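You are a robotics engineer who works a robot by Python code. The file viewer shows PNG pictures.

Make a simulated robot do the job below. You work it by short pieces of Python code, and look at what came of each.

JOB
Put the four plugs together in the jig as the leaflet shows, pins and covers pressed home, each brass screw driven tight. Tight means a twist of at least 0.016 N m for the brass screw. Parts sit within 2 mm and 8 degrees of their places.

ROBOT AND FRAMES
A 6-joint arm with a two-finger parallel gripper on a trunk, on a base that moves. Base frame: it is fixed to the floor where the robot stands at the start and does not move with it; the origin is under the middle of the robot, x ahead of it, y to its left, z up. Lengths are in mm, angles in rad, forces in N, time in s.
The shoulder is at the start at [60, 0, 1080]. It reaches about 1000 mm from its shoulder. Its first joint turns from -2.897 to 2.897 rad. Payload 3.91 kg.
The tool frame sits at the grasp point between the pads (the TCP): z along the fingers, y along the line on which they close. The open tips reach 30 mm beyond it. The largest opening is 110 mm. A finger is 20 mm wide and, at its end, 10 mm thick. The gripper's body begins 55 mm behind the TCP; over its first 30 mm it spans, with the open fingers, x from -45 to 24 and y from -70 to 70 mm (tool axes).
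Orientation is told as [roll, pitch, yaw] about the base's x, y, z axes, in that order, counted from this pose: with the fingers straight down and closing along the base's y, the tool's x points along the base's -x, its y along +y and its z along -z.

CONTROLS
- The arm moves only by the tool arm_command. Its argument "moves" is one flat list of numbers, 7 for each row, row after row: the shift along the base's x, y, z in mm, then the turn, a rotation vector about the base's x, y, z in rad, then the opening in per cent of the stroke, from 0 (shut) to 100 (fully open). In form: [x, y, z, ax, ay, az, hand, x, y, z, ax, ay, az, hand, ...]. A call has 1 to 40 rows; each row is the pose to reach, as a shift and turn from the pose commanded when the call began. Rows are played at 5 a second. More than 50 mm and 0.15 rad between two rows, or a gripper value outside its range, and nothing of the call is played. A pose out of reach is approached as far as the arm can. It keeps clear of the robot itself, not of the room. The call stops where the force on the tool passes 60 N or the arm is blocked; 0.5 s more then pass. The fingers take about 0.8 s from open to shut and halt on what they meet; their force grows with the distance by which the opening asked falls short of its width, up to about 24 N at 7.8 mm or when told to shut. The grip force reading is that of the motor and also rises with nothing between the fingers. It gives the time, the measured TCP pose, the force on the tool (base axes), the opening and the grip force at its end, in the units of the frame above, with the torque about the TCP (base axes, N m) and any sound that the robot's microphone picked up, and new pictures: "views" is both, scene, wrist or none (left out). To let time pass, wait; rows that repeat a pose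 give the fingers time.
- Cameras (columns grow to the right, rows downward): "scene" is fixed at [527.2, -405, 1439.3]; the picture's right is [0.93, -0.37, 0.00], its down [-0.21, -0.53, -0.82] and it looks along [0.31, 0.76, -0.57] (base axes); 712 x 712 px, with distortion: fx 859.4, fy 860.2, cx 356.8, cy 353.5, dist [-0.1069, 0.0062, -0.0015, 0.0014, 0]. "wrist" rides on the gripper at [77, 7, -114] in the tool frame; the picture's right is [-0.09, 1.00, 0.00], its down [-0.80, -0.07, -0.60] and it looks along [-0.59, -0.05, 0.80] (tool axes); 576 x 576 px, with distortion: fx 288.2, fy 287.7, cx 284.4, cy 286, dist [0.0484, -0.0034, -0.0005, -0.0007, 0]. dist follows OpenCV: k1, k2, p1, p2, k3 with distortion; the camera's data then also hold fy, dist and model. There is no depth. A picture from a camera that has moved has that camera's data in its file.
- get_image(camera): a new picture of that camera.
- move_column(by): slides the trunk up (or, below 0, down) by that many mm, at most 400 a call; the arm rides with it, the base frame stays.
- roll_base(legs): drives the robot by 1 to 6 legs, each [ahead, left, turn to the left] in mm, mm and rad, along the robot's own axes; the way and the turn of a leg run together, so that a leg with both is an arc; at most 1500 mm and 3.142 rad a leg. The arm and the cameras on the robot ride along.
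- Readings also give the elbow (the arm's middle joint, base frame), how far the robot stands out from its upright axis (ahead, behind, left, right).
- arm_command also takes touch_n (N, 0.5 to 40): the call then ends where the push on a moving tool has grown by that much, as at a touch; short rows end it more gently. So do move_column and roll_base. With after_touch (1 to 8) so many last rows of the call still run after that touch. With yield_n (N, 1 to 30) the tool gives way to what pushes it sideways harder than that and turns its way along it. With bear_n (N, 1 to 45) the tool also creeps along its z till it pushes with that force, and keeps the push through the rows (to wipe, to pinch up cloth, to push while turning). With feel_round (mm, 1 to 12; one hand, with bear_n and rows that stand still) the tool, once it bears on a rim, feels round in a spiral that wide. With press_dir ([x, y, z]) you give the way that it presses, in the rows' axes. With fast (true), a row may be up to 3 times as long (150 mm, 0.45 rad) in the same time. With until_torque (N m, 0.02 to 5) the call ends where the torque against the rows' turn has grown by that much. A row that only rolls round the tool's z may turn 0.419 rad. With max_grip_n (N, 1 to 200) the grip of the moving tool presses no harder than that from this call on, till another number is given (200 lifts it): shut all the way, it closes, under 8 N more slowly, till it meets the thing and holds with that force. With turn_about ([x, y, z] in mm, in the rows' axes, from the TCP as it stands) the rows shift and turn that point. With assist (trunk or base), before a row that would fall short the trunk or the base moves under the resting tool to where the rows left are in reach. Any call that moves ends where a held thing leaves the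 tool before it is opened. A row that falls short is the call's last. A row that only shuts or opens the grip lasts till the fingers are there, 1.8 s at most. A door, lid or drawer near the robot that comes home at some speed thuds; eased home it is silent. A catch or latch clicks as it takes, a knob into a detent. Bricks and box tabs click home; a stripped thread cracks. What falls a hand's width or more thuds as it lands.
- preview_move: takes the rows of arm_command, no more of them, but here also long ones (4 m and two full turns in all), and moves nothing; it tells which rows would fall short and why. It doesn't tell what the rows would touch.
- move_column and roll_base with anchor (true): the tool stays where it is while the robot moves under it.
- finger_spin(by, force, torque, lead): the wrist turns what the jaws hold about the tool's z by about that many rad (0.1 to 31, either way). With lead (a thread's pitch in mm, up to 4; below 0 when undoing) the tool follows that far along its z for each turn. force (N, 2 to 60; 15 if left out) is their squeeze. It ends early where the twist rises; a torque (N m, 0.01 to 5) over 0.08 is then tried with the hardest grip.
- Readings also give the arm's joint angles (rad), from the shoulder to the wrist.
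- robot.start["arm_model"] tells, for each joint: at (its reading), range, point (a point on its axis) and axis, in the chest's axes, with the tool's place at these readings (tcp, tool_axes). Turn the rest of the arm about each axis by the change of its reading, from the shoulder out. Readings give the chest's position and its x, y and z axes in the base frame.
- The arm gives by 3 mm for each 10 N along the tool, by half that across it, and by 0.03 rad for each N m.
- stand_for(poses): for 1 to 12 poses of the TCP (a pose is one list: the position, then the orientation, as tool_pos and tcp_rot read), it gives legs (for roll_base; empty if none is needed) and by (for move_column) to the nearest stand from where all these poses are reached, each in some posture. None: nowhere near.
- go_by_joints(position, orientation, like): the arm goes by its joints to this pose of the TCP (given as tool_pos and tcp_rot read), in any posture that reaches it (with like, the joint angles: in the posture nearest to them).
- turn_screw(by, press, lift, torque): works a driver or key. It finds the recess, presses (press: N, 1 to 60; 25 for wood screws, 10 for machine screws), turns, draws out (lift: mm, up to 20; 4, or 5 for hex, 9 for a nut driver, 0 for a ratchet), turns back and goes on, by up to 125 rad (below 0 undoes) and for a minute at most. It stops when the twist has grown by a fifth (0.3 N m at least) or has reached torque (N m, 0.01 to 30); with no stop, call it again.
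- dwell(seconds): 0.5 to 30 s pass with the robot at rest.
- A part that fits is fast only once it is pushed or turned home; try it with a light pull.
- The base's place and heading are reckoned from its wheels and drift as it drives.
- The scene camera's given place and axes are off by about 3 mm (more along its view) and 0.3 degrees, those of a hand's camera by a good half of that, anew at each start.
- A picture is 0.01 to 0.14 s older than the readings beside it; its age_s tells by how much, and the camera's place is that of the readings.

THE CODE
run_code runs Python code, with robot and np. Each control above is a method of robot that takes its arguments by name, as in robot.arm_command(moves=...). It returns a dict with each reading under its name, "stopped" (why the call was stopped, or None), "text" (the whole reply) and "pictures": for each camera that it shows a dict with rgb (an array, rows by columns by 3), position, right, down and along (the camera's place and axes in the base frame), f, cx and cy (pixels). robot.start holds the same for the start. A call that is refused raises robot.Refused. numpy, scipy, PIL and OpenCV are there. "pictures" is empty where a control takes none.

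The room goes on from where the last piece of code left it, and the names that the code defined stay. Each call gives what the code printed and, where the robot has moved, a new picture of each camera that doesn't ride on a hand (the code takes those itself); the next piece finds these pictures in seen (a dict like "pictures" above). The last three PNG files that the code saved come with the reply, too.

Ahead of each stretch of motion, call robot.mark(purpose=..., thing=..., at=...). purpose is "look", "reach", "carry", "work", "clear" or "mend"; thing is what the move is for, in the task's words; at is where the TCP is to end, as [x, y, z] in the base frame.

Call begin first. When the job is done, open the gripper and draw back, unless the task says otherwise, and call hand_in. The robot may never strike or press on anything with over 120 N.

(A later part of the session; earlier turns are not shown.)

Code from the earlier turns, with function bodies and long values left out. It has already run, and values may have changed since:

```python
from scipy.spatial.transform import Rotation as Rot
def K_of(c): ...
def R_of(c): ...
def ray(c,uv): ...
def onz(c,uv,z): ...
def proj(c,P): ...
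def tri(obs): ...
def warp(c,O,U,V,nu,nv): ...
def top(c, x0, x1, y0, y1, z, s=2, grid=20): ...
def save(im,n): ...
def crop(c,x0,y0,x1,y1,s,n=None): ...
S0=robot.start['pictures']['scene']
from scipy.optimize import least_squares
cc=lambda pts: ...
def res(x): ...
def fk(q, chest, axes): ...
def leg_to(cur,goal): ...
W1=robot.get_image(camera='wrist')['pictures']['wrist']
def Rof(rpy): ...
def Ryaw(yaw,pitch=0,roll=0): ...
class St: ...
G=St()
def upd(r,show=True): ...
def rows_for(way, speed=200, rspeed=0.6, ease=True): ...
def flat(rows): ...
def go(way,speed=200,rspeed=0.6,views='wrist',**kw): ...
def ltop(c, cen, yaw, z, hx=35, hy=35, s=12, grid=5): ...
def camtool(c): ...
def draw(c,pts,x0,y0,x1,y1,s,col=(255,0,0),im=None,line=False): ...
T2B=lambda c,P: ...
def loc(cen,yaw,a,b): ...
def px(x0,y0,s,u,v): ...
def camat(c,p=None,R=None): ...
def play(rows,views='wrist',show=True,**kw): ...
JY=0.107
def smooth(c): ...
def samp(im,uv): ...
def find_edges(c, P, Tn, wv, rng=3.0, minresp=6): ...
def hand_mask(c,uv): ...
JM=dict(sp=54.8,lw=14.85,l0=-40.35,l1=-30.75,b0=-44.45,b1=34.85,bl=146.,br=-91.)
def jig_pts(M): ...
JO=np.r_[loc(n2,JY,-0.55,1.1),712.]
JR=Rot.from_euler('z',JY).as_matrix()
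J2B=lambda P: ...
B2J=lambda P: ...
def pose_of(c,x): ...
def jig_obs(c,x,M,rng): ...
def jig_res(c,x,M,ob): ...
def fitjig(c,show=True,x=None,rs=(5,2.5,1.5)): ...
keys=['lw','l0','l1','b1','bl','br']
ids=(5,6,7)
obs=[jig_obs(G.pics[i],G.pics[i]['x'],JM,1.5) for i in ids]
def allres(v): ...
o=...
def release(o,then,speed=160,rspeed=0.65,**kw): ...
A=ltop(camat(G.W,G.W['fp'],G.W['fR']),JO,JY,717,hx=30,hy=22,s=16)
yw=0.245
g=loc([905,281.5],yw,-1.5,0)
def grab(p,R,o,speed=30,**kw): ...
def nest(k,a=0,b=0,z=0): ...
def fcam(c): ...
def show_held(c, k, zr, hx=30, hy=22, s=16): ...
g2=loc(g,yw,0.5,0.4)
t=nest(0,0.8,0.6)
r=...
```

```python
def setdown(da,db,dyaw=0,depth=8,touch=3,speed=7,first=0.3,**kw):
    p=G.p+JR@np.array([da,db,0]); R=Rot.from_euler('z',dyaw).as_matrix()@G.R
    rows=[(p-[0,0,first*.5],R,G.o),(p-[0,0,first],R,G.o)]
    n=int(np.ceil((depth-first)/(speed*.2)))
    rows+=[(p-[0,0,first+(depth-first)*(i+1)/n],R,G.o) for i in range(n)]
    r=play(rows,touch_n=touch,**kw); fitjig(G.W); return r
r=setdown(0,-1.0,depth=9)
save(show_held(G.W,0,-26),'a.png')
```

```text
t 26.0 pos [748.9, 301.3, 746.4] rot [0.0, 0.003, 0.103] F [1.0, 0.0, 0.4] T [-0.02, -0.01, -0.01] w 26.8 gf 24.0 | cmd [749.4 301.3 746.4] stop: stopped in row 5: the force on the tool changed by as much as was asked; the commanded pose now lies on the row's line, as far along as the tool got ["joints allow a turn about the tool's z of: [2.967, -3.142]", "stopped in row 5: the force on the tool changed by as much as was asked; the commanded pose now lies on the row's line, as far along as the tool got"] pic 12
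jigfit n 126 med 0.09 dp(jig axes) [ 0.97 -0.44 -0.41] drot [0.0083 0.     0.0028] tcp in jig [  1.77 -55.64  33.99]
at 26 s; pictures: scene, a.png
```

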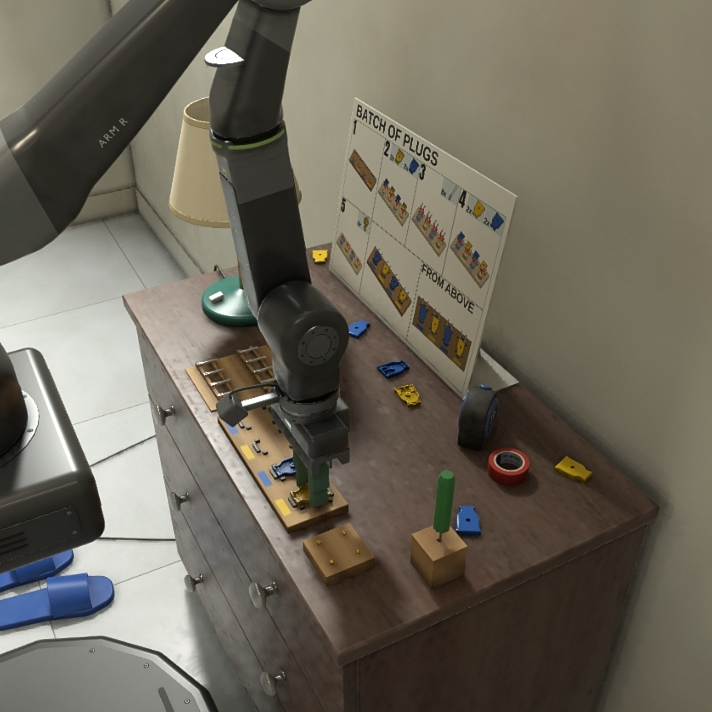

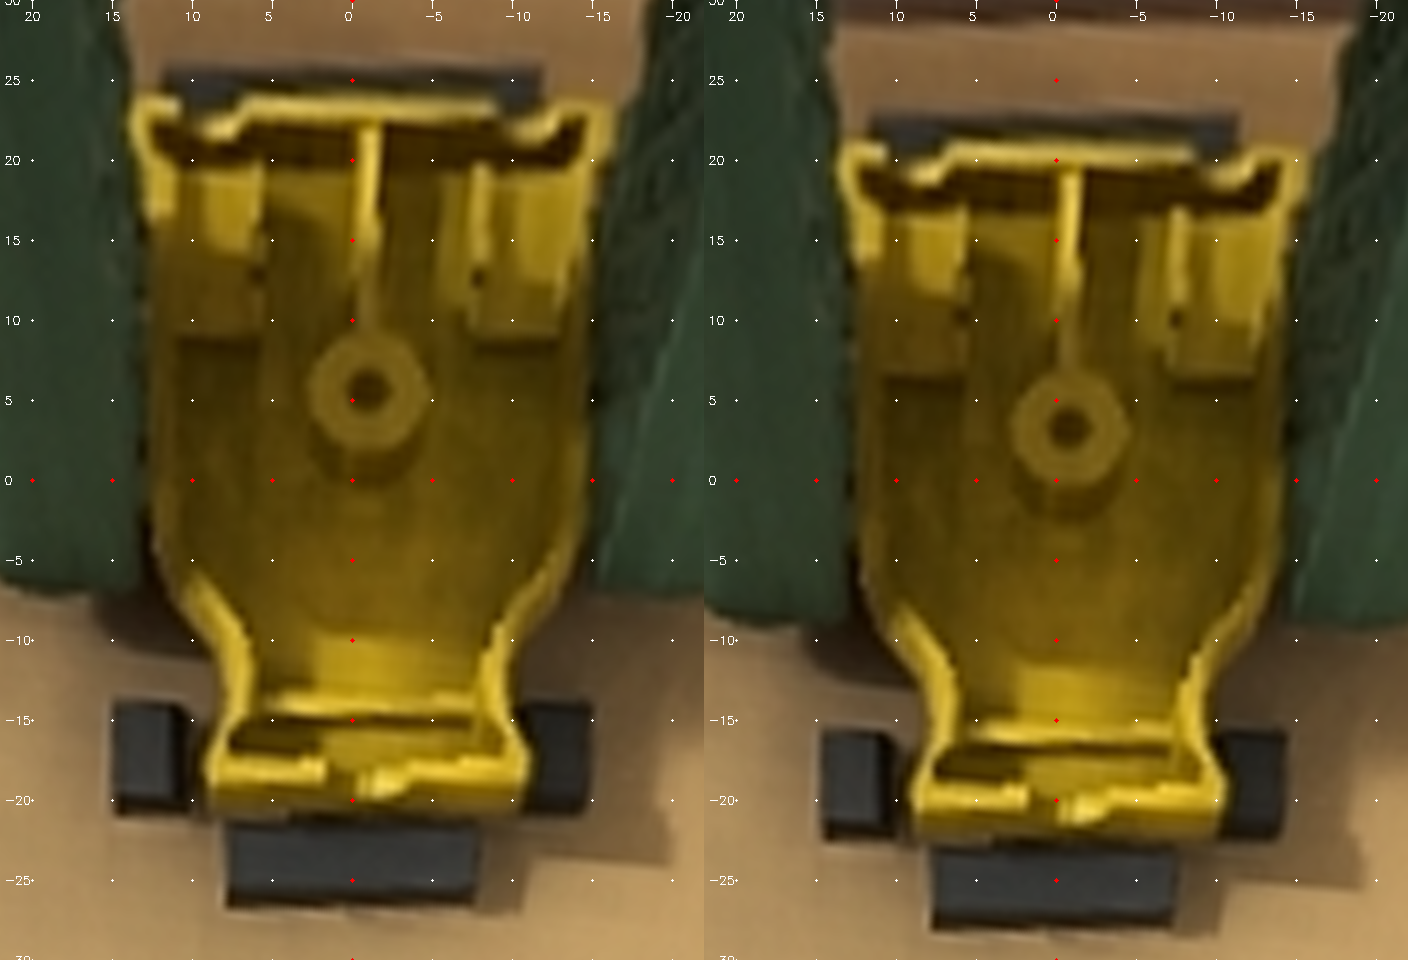

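```python
def slide(offs,bear=3.5,hold=3,**kw):
    rows=[(G.p+JR@np.array([a,b,0]),G.R,G.o) for a,b in offs]; rows+=[rows[-1]]*hold
    r=play(rows,bear_n=bear,**kw); fitjig(G.W); return r
r=slide([(-.1,.4),(-.2,.8)],hold=4)
save(show_held(G.W,0,-26),'a.png')
```

```text
t 27.3 pos [749.6, 302.4, 744.4] rot [-0.001, -0.001, 0.103] F [3.3, 0.1, 1.1] T [0.0, -0.12, 0.02] w 26.8 gf 23.6 | cmd [749.1 302.1 744.4] stop: None ['mean force: [2.51, -0.19, 1.9]', "joints allow a turn about the tool's z of: [2.967, -3.142]"] pic 13
jigfit n 127 med 0.091 dp(jig axes) [ 1.92  0.06 -0.68] drot [ 0.0084 -0.0024  0.0046] tcp in jig [  2.52 -54.34  31.72]
at 27 s; pictures: scene, a.png
```

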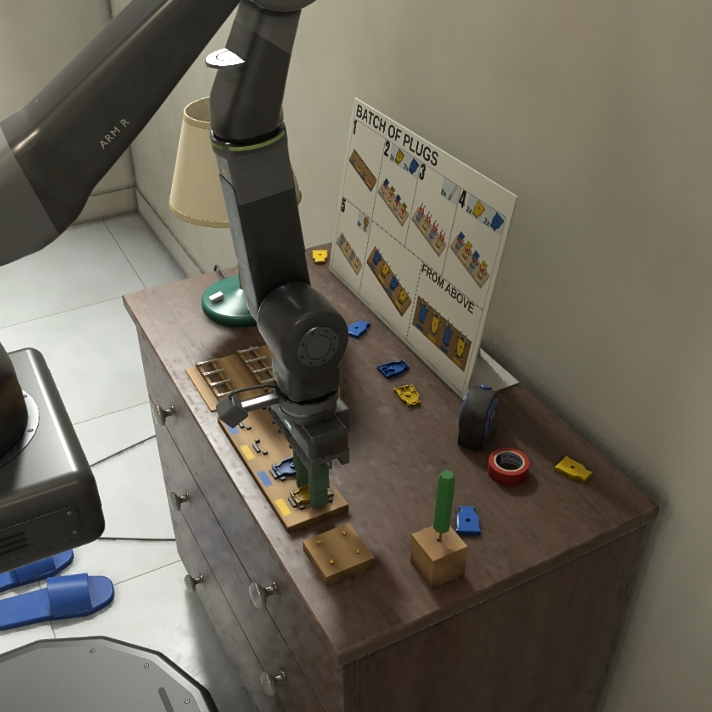

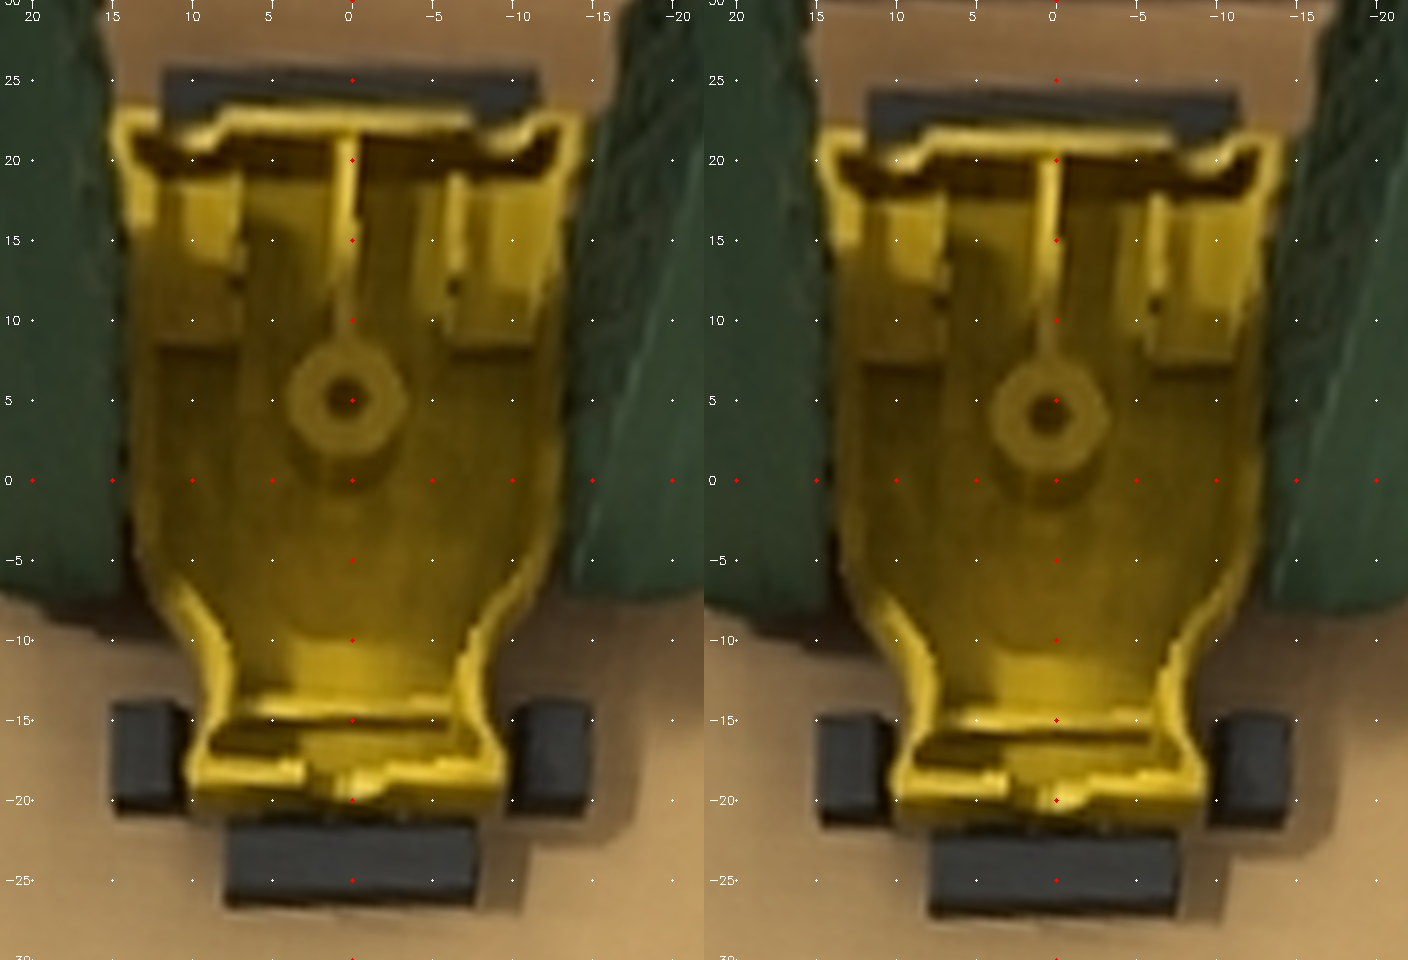

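```python
def darkspot(c,P,rad=3.2):
    uv=proj(c,P); im=smooth(c).sum(-1)
    for it in range(4):
        u0,v0=np.round(uv).astype(int); vv,uu=np.mgrid[v0-6:v0+7,u0-6:u0+7]
        d=np.hypot(uu-uv[0],vv-uv[1]); pa=im[vv,uu]
        ring=np.median(pa[(d>rad)&(d<rad+1.5)]); w_=np.clip(ring-pa-0.25*(ring-pa[d<rad].min()),0,None)*(d<rad+.5)
        uv=np.array([(w_*uu).sum(),(w_*vv).sum()])/w_.sum()
    return uv
ob=[(fcam(G.pics[i]),darkspot(fcam(G.pics[i]),nest(1,3.9,.3,5))) for i in (8,11,12,13)]
P,e=tri(ob);print(B2J(P),e)
robot.mark(purpose='clear',thing='yellow plug base',at=[G.p[0],G.p[1],764])
r=release(36,[([G.p[0],G.p[1],764],G.R,38)],speed=60)
cam=fitjig(G.W); save(ltop(cam,nest(0,0,27),JY,718,hx=30,hy=52,s=15),'a.png')
save(ltop(camat(G.pics[9]),[947,448],1.6,705,hx=40,hy=40,s=10),'b.png')
```

```text
[3.07821027 0.49264946 6.58002645] [array([ 0. , -0.1]), array([-0. ,  0.1]), array([-0., -0.]), array([ 0., -0.])]
t 29.1 pos [748.0, 302.8, 765.9] rot [-0.001, 0.001, 0.103] F [0.0, -0.4, 0.5] T [0.02, -0.01, 0.04] w 40.5 gf 0.1 | cmd [749.1 302.1 764. ] stop: None ["joints allow a turn about the tool's z of: [2.967, -2.967]"] pic 14
jigfit n 130 med 0.079 dp(jig axes) [ 0.54  0.8  -0.54] drot [ 0.0079 -0.0016  0.0044] tcp in jig [  1.14 -53.6   51.46]
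at 29 s; pictures: scene, a.png, b.png
```

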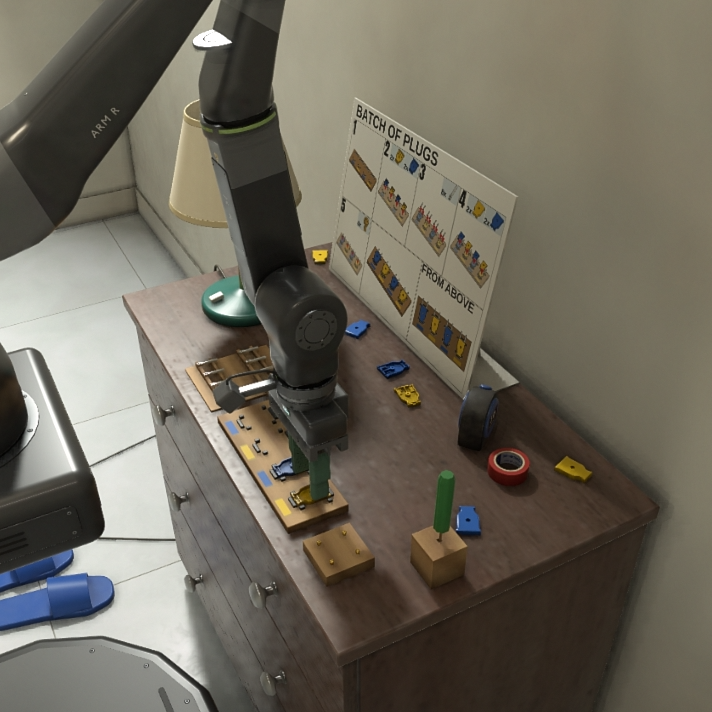

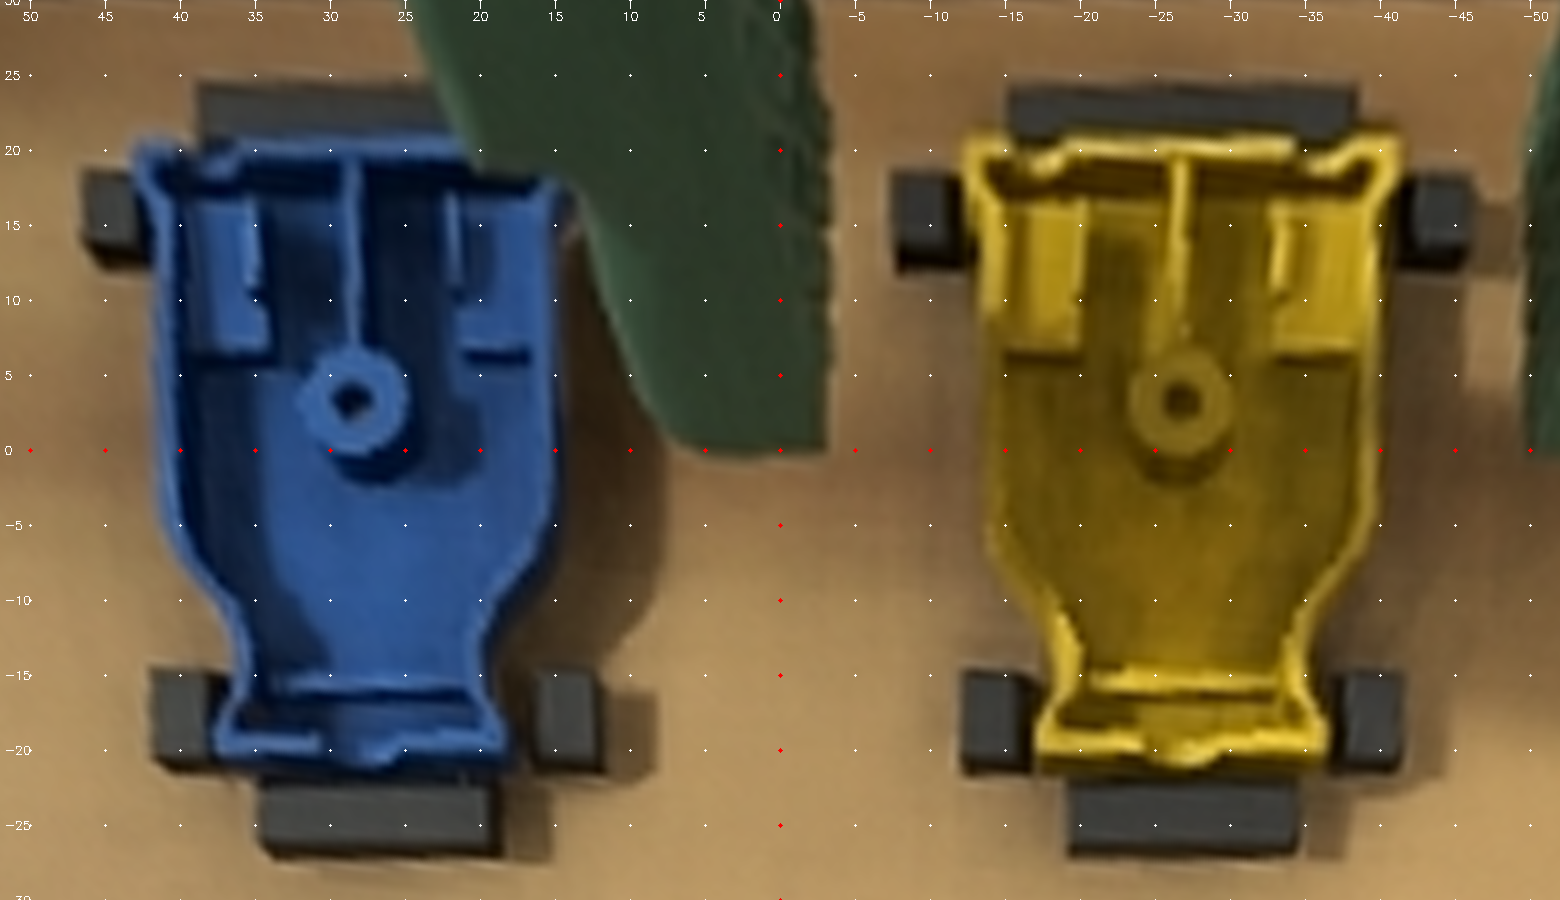

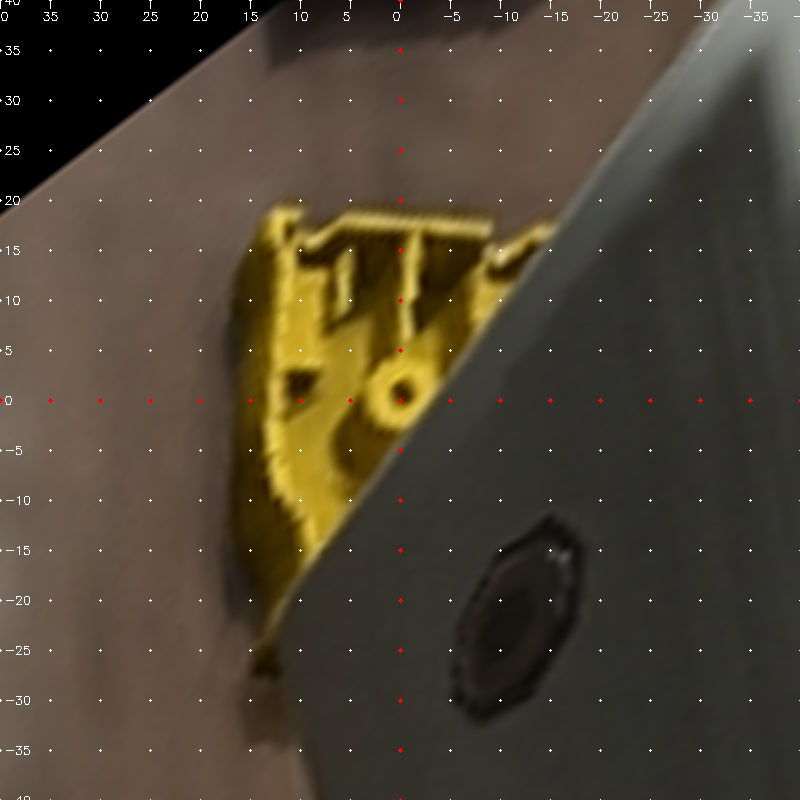

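```python
A_=onz(W1,(664/2,511/2),700.5); B_=onz(W1,(1150/2,476/2),700.5); print(A_,B_)
e=(B_-A_)/np.linalg.norm(B_-A_); nrm=np.array([e[1],-e[0],0])
d=ray(S0,(517,196)); o=S0['position']; Ab=onz(S0,(464,399),700.5); print(Ab)
Tp=o+d*((Ab-o)@e)/(d@e); print(Tp,(Tp-Ab)@nrm,Tp[2]-700, np.degrees(np.arctan2((Tp-Ab)@nrm,Tp[2]-700)))
print('left corner',onz(S0,(329.5,271),700.5))
LF=dict(A=A_,e=e,n=nrm,tan=((Tp-Ab)@nrm)/(Tp[2]-700),top=Tp[2])
for P in ([1017,447,785],[1017,470,785]): print('gap',LF['tan']*(P[2]-700)-(np.array(P)-A_)@nrm)
```

```text
[1016.47148713  405.21413446  700.5       ] [975.40525104 795.23236727 700.5       ]
[1018.75835378  413.73715367  700.5       ]
[1071.54004709  419.29470277  996.02364186] 53.07347267400255 296.0236418621614 10.16445186084919
left corner [970.8101387 821.0357794 700.5      ]
gap 10.338292944826808
gap 7.929865101220258
at 29 s; pictures: none, as the robot has not moved
```

```python
ct=camat(W1,np.zeros(3),np.eye(3))
def onplane(c,uv,n,dd):
    d=ray(c,uv);o=np.array(c['position']);n=np.array(n,float);return o+d*(dd-o@n)/(d@n)
for uv in [(165,670),(985,615),(85,805),(1062,755),(62,777),(1080,735),(1055,668),(143,662)]:
    print(uv,onplane(ct,(uv[0]/2,uv[1]/2),[1,0,0],22).round(1))
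S=seen['scene']; c=G.W
im=crop(S,200,240,380,520,5).copy()
for z in(-55,-85,-110):
    im=draw(S,T2B(c,[[24,60,z],[24,-60,z],[-24,-60,z],[-24,60,z],[24,60,z]]),200,240,380,520,5,im=im,line=True)
save(im,'a.png')
```

```text
(165, 670) [ 22.  -54.8 -56. ]
(985, 615) [ 22.   56.6 -55.5]
(85, 805) [ 22.  -51.6 -76.6]
(1062, 755) [ 22.   52.1 -76.7]
(62, 777) [ 22.  -57.  -72.7]
(1080, 735) [ 22.   55.3 -74.4]
(1055, 668) [ 22.   58.8 -65.2]
(143, 662) [ 22.  -59.1 -54.1]
at 29 s; pictures: a.png
```

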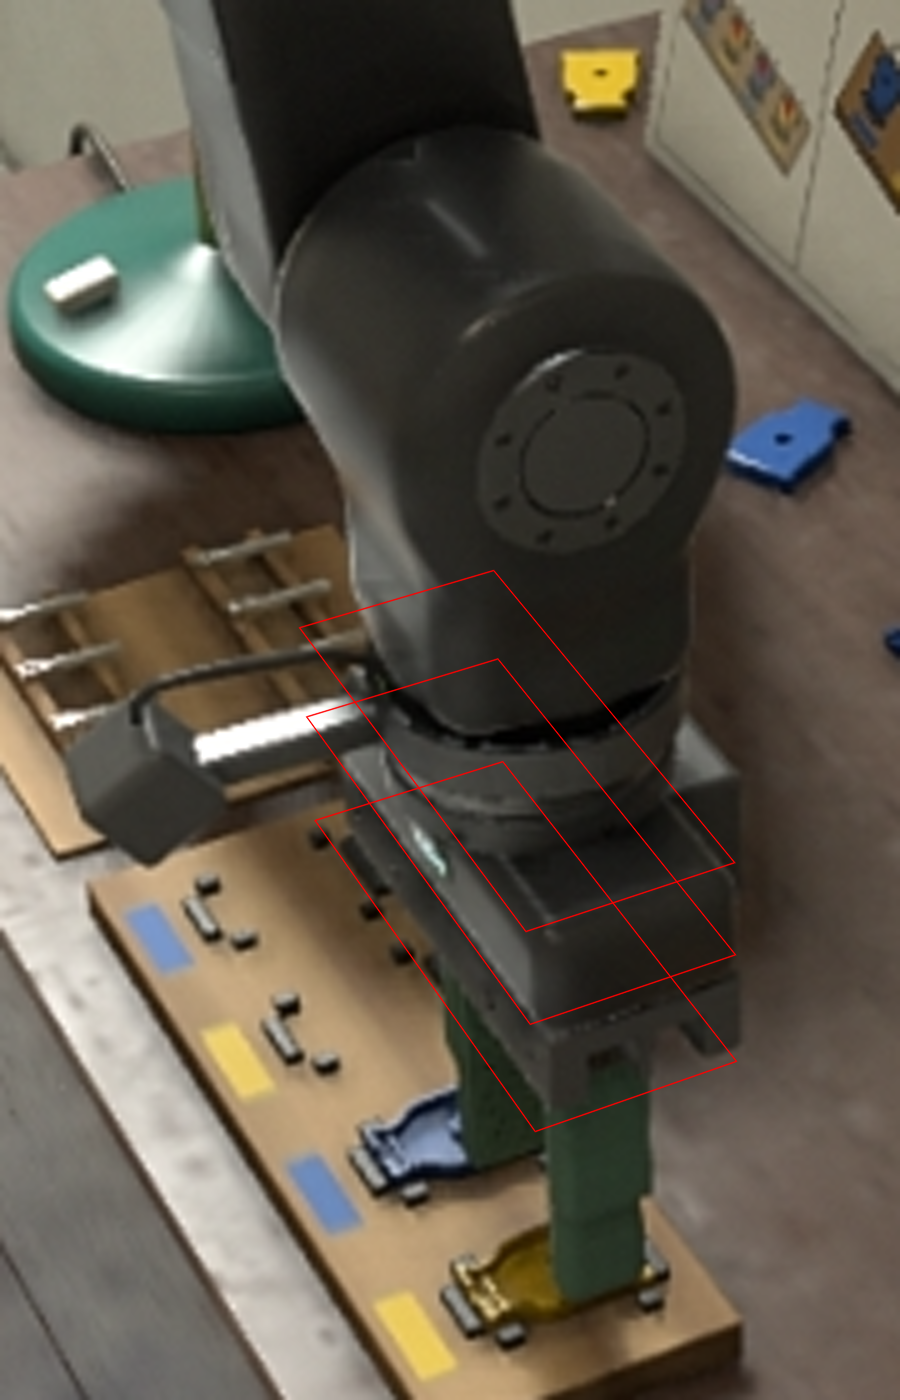

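```python
def rows_for(way,speed=200,rspeed=0.7,ease=True):
    # way: list of (p,R,opening mm[,speed]); piecewise linear, eased at both ends; the opening is set at a leg's start
    P=[G.p]+[np.array(w[0],float) for w in way]; Rs=[G.R]+[w[1] for w in way]
    T=[0]
    for i in range(len(way)):
        a=np.linalg.norm(Rot.from_matrix(Rs[i+1]@Rs[i].T).as_rotvec())
        sp=way[i][3] if len(way[i])>3 else speed
        T.append(T[-1]+max(np.linalg.norm(P[i+1]-P[i])/sp,a/rspeed,1e-3))
    n=max(1,int(np.ceil(T[-1]/0.2)))
    wts=np.array([.5]+[1.]*(n-1)+[.5]) if (ease and n>=3) else np.ones(n)
    out=[]
    for t in np.cumsum(wts)/wts.sum()*T[-1]:
        i=max(min(np.searchsorted(T,t-1e-9)-1,len(way)-1),0); s=min(1,(t-T[i])/(T[i+1]-T[i]))
        R=Rot.from_rotvec(Rot.from_matrix(Rs[i+1]@Rs[i].T).as_rotvec()*s).as_matrix()@Rs[i]
        out.append((P[i]+(P[i+1]-P[i])*s,R,way[i][2]))
    return out
def go(way,speed=200,rspeed=0.7,views='wrist',**kw): return play(rows_for(way,speed,rspeed),views=views,**kw)
RIM=6.6
yw=1.53; g=loc([946,447],yw,-2,0)
robot.mark(purpose='reach',thing='yellow plug base',at=[g[0],g[1],731])
r=go([([g[0]-14,g[1]-8,772],Ryaw(yw-.1),42),([g[0],g[1],743],Ryaw(yw),42,90)],speed=200)
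save(ltop(camat(G.W),g,yw,700+RIM,hx=30,hy=28,s=16),'a.png')
```

```text
t 32.1 pos [944.9, 444.4, 742.5] rot [0.0, -0.002, 1.531] F [-0.5, -0.7, -0.8] T [0.04, 0.01, 0.0] w 41.9 gf 0.0 | cmd [945.9 445.  743. ] stop: None ["joints allow a turn about the tool's z of: [4.189, -1.745]"] pic 15
at 32 s; pictures: scene, a.png
```

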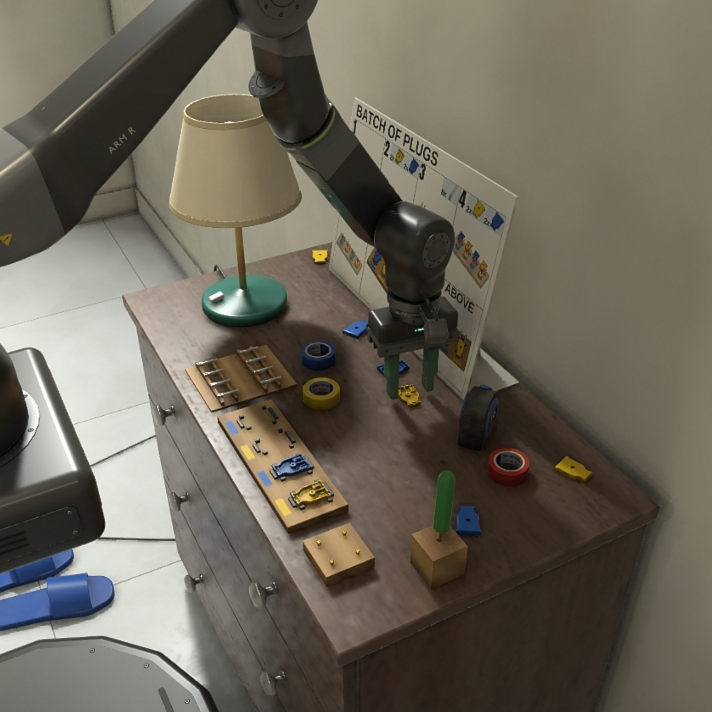

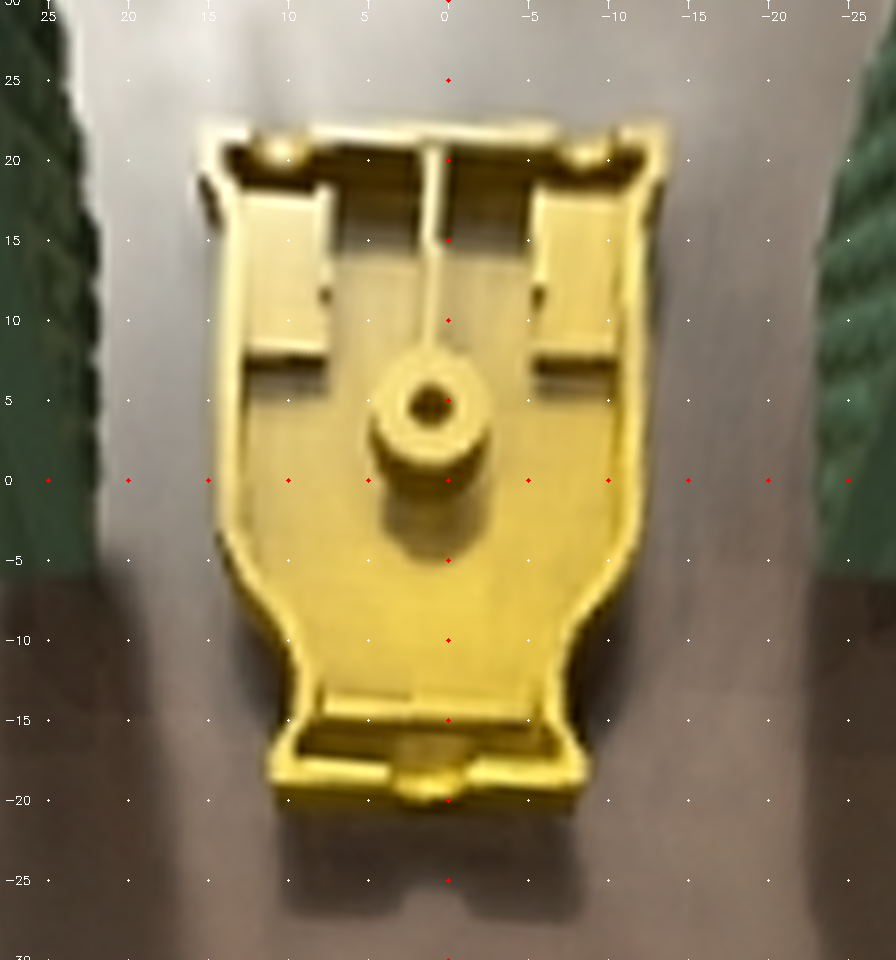

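```python
g2=loc(g,yw,3.5,1.5)
r=grab([g2[0],g2[1],730.8],Ryaw(yw-0.005),36)
t=nest(2,1.8,0.7)
robot.mark(purpose='carry',thing='yellow plug base',at=[t[0],t[1],743])
if 24<r['width']<29:
    r=go([([g2[0]-3,g2[1],764],Ryaw(yw-.05),0),([t[0]+4,t[1],767],Ryaw(JY-.005),0),([t[0],t[1],749.5],Ryaw(JY-.005),0,70)],speed=170)
fitjig(G.W); save(show_held(G.W,2,-24.2),'a.png')
```

```text
t 34.0 pos [944.5, 448.6, 730.6] rot [0.0, 0.003, 1.527] F [0.6, -0.1, 0.7] T [0.01, 0.02, 0.01] w 26.6 gf 23.9 | cmd [944.6 448.6 730.8] stop: None ["joints allow a turn about the tool's z of: [4.189, -1.745]"] pic 16
t 37.1 pos [737.2, 410.6, 751.1] rot [-0.004, 0.004, 0.1] F [-0.1, 0.0, -0.4] T [-0.01, 0.03, 0.0] w 26.7 gf 23.9 | cmd [738.5 411.5 749.5] stop: None ["joints allow a turn about the tool's z of: [2.793, -3.491]"] pic 17
jigfit n 174 med 0.061 dp(jig axes) [ 0.66 -1.11  0.06] drot [-0.001   0.0058  0.0011] tcp in jig [ 2.46 54.39 37.56]
at 37 s; pictures: scene, a.png
```

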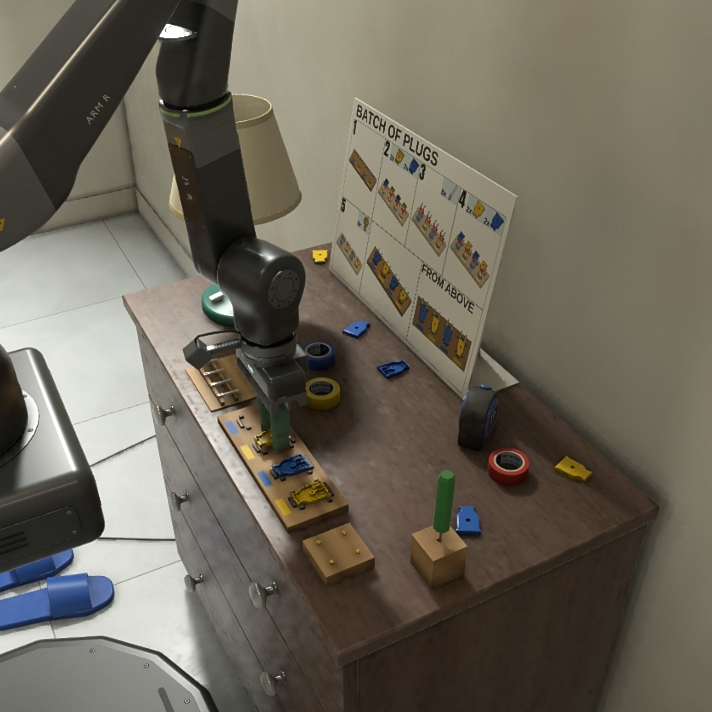

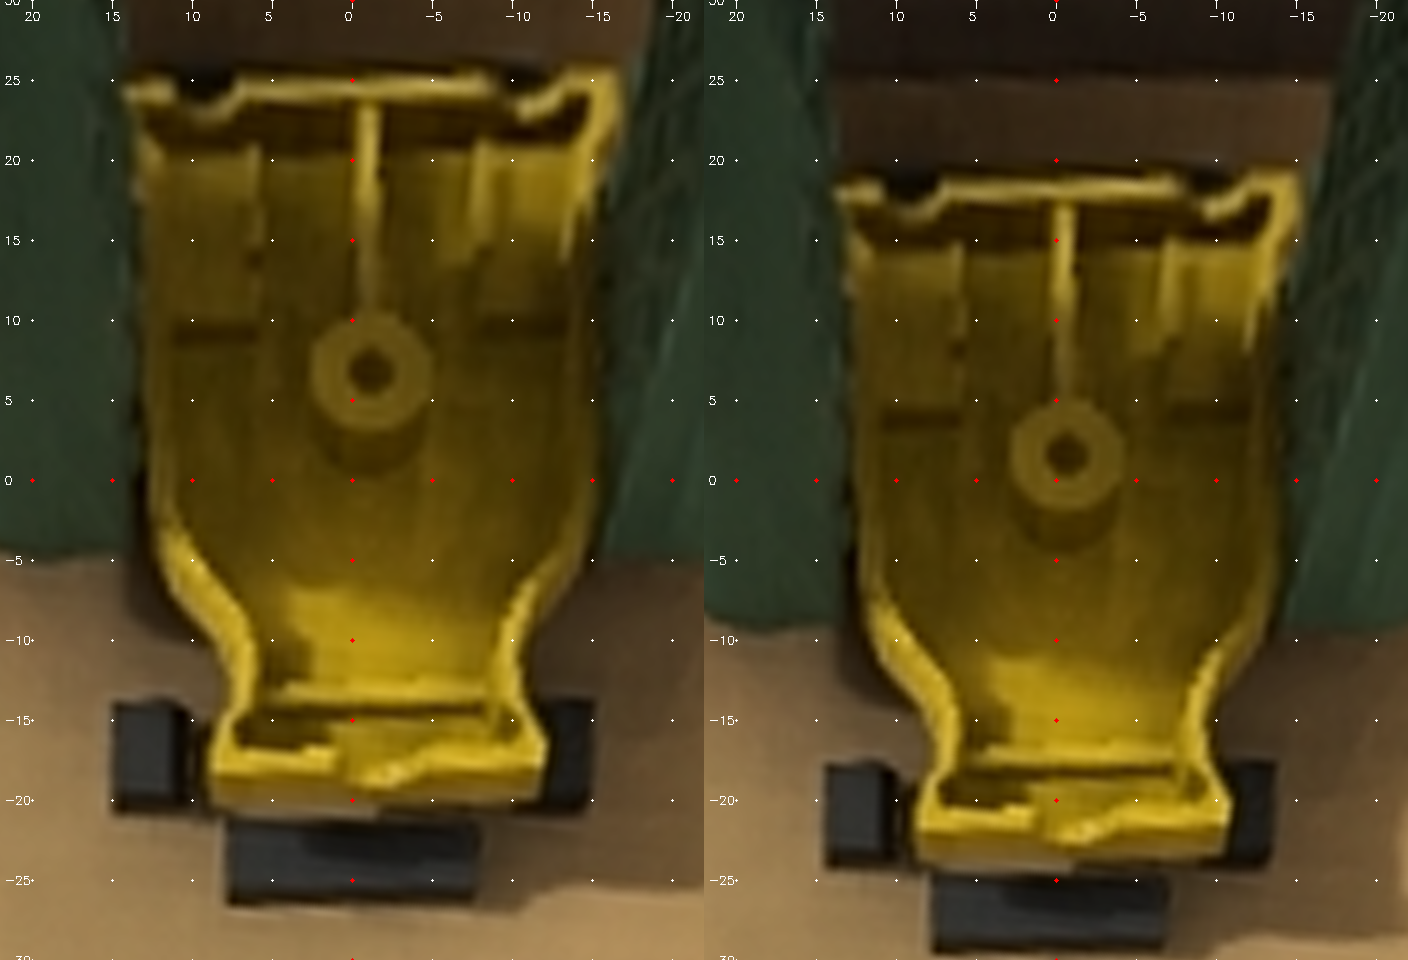

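```python
r=setdown(1.8,0.9,dyaw=-0.012,depth=9.5)
save(show_held(G.W,2,-24.2),'a.png')
```

```text
t 38.9 pos [739.7, 412.9, 747.1] rot [-0.002, 0.004, 0.095] F [0.0, 0.2, 0.1] T [-0.01, -0.01, 0.06] w 26.7 gf 24.0 | cmd [740.2 412.6 747.1] stop: stopped in row 6: the force on the tool changed by as much as was asked; the commanded pose now lies on the row's line, as far along as the tool got ["joints allow a turn about the tool's z of: [2.618, -3.491]", "stopped in row 6: the force on the tool changed by as much as was asked; the commanded pose now lies on the row's line, as far along as the tool got"] pic 18
jigfit n 174 med 0.053 dp(jig axes) [ 1.07  0.45 -0.51] drot [-0.0013  0.0056  0.006 ] tcp in jig [ 4.67 56.85 34.59]
at 39 s; pictures: scene, a.png
```

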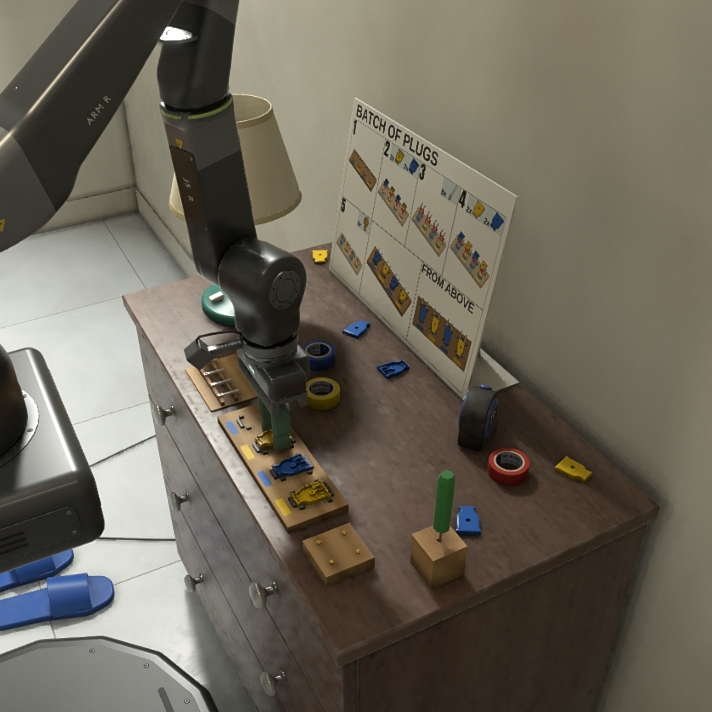

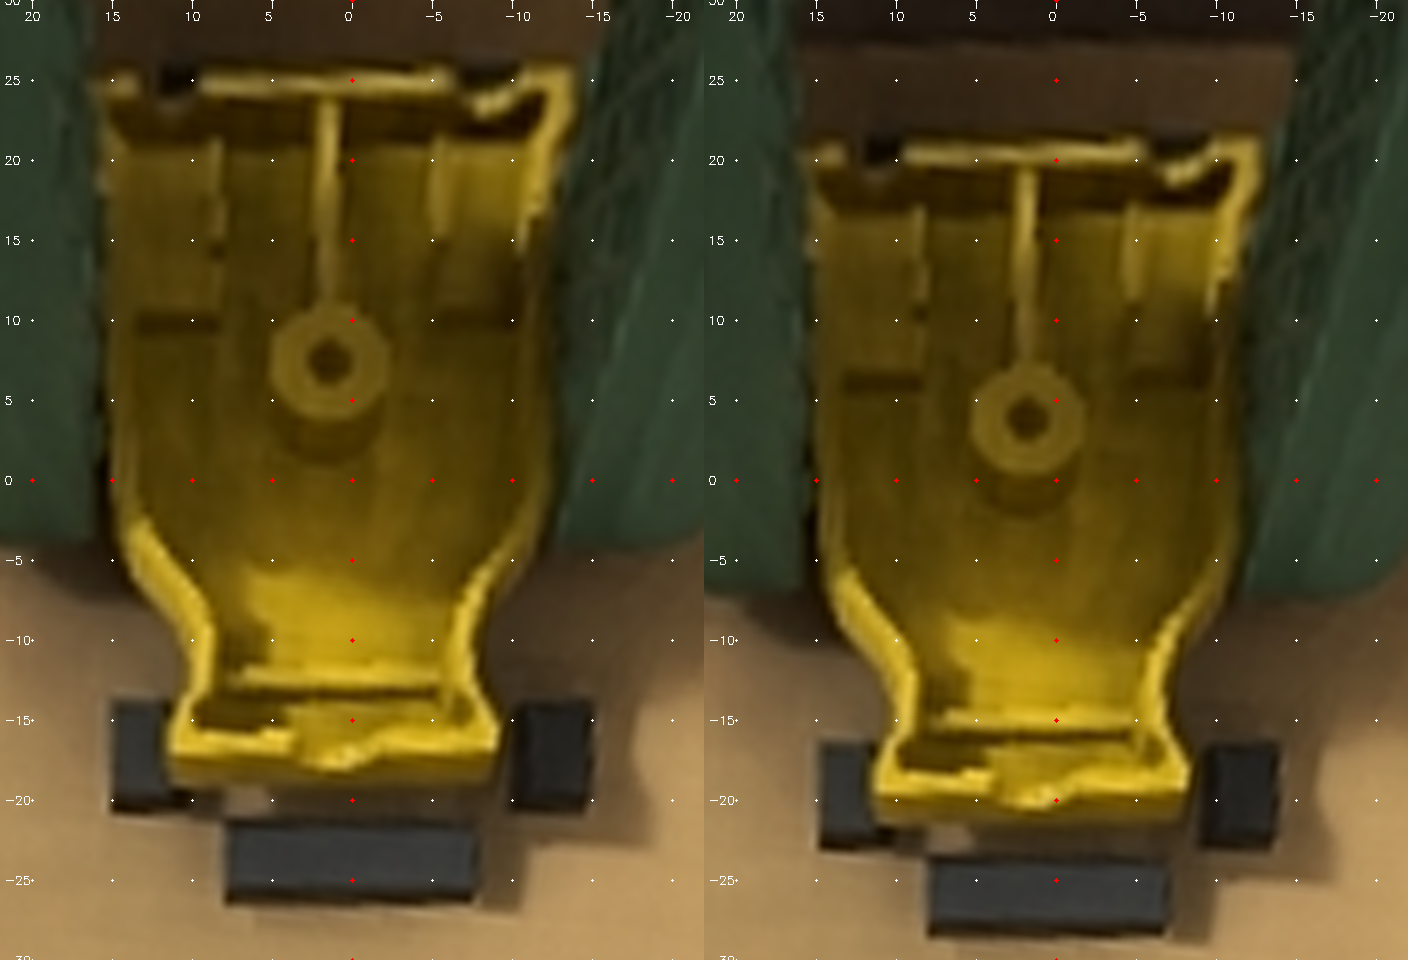

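```python
r=slide([(-.4,-.4),(-.5,-.8),(-.5,-1.2)],hold=4,bear=4)
save(show_held(G.W,2,-24.2),'a.png')
```

```text
t 40.4 pos [740.4, 412.4, 742.4] rot [-0.002, 0.002, 0.095] F [2.7, 0.5, 0.6] T [-0.01, -0.03, -0.03] w 26.7 gf 23.8 | cmd [739.9 411.3 742.4] stop: None ['mean force: [2.08, -0.28, 2.27]', "joints allow a turn about the tool's z of: [2.793, -3.491]"] pic 19
jigfit n 166 med 0.052 dp(jig axes) [1.41 0.41 0.57] drot [-0.0005  0.0035  0.0049] tcp in jig [ 4.51 55.61 30.97]
at 40 s; pictures: scene, a.png
```

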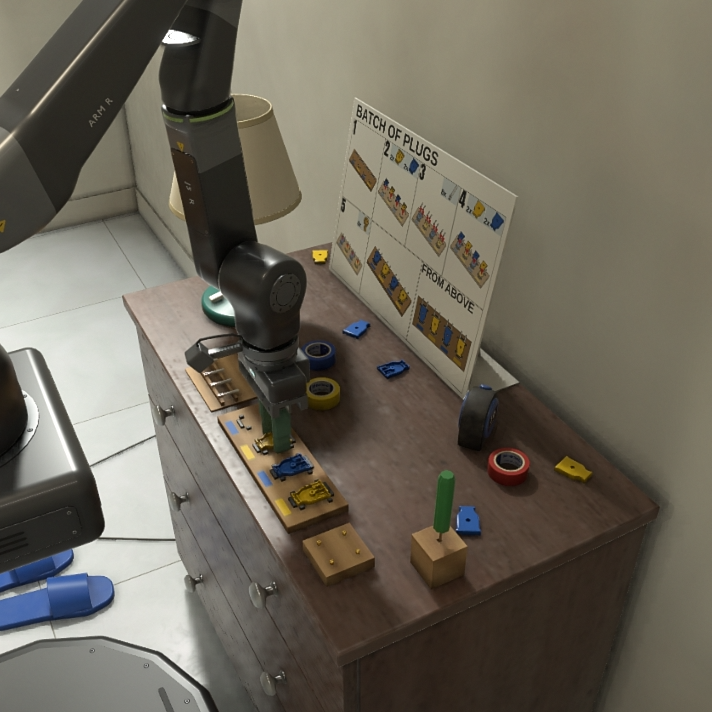

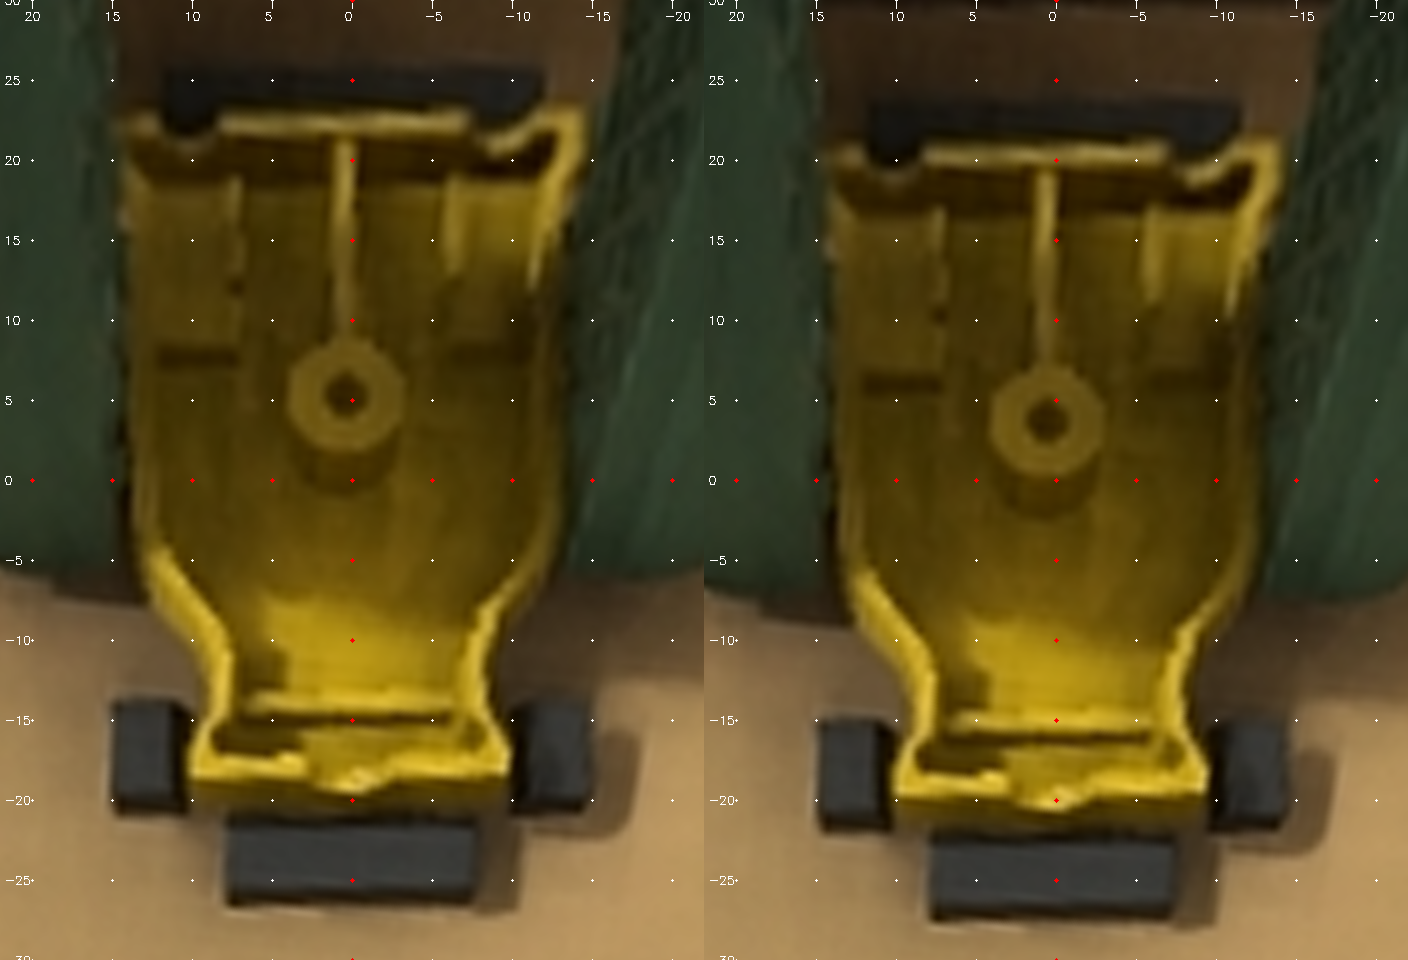

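```python
robot.mark(purpose='clear',thing='yellow plug base',at=[G.p[0],G.p[1],764])
r=release(38,[([G.p[0],G.p[1],764],G.R,38)],speed=60)
cam=fitjig(G.W); A=ltop(cam,nest(2),JY,712+RIM,hx=30,hy=22,s=16)
yw=0.12; g=loc([949,514],yw,1,0)
robot.mark(purpose='reach',thing='blue plug base',at=[g[0],g[1],731])
r=go([([g[0]-12,g[1]-6,768],Ryaw(yw),42),([g[0],g[1],743],Ryaw(yw),42,90)],speed=200)
save(np.hstack([A,ltop(camat(G.W),g,yw,700+RIM,hx=30,hy=28,s=16)]),'a.png')
```

```text
t 41.6 pos [738.3, 411.3, 764.6] rot [-0.004, 0.001, 0.092] F [-0.1, 0.2, 0.8] T [0.01, 0.0, 0.02] w 37.8 gf 0.0 | cmd [739.9 411.3 764. ] stop: None ["joints allow a turn about the tool's z of: [2.618, -3.316]"] pic 20
jigfit n 176 med 0.065 dp(jig axes) [ 0.08 -0.26  0.07] drot [-0.0008  0.0037  0.0051] tcp in jig [ 3.18 54.94 52.07]
t 43.9 pos [947.8, 515.7, 744.3] rot [-0.004, -0.001, 0.121] F [-0.1, -1.2, -0.2] T [-0.02, -0.01, 0.0] w 41.6 gf 0.0 | cmd [950.  514.1 743. ] stop: None ["joints allow a turn about the tool's z of: [2.618, -3.316]"] pic 21
at 44 s; pictures: scene, a.png
```

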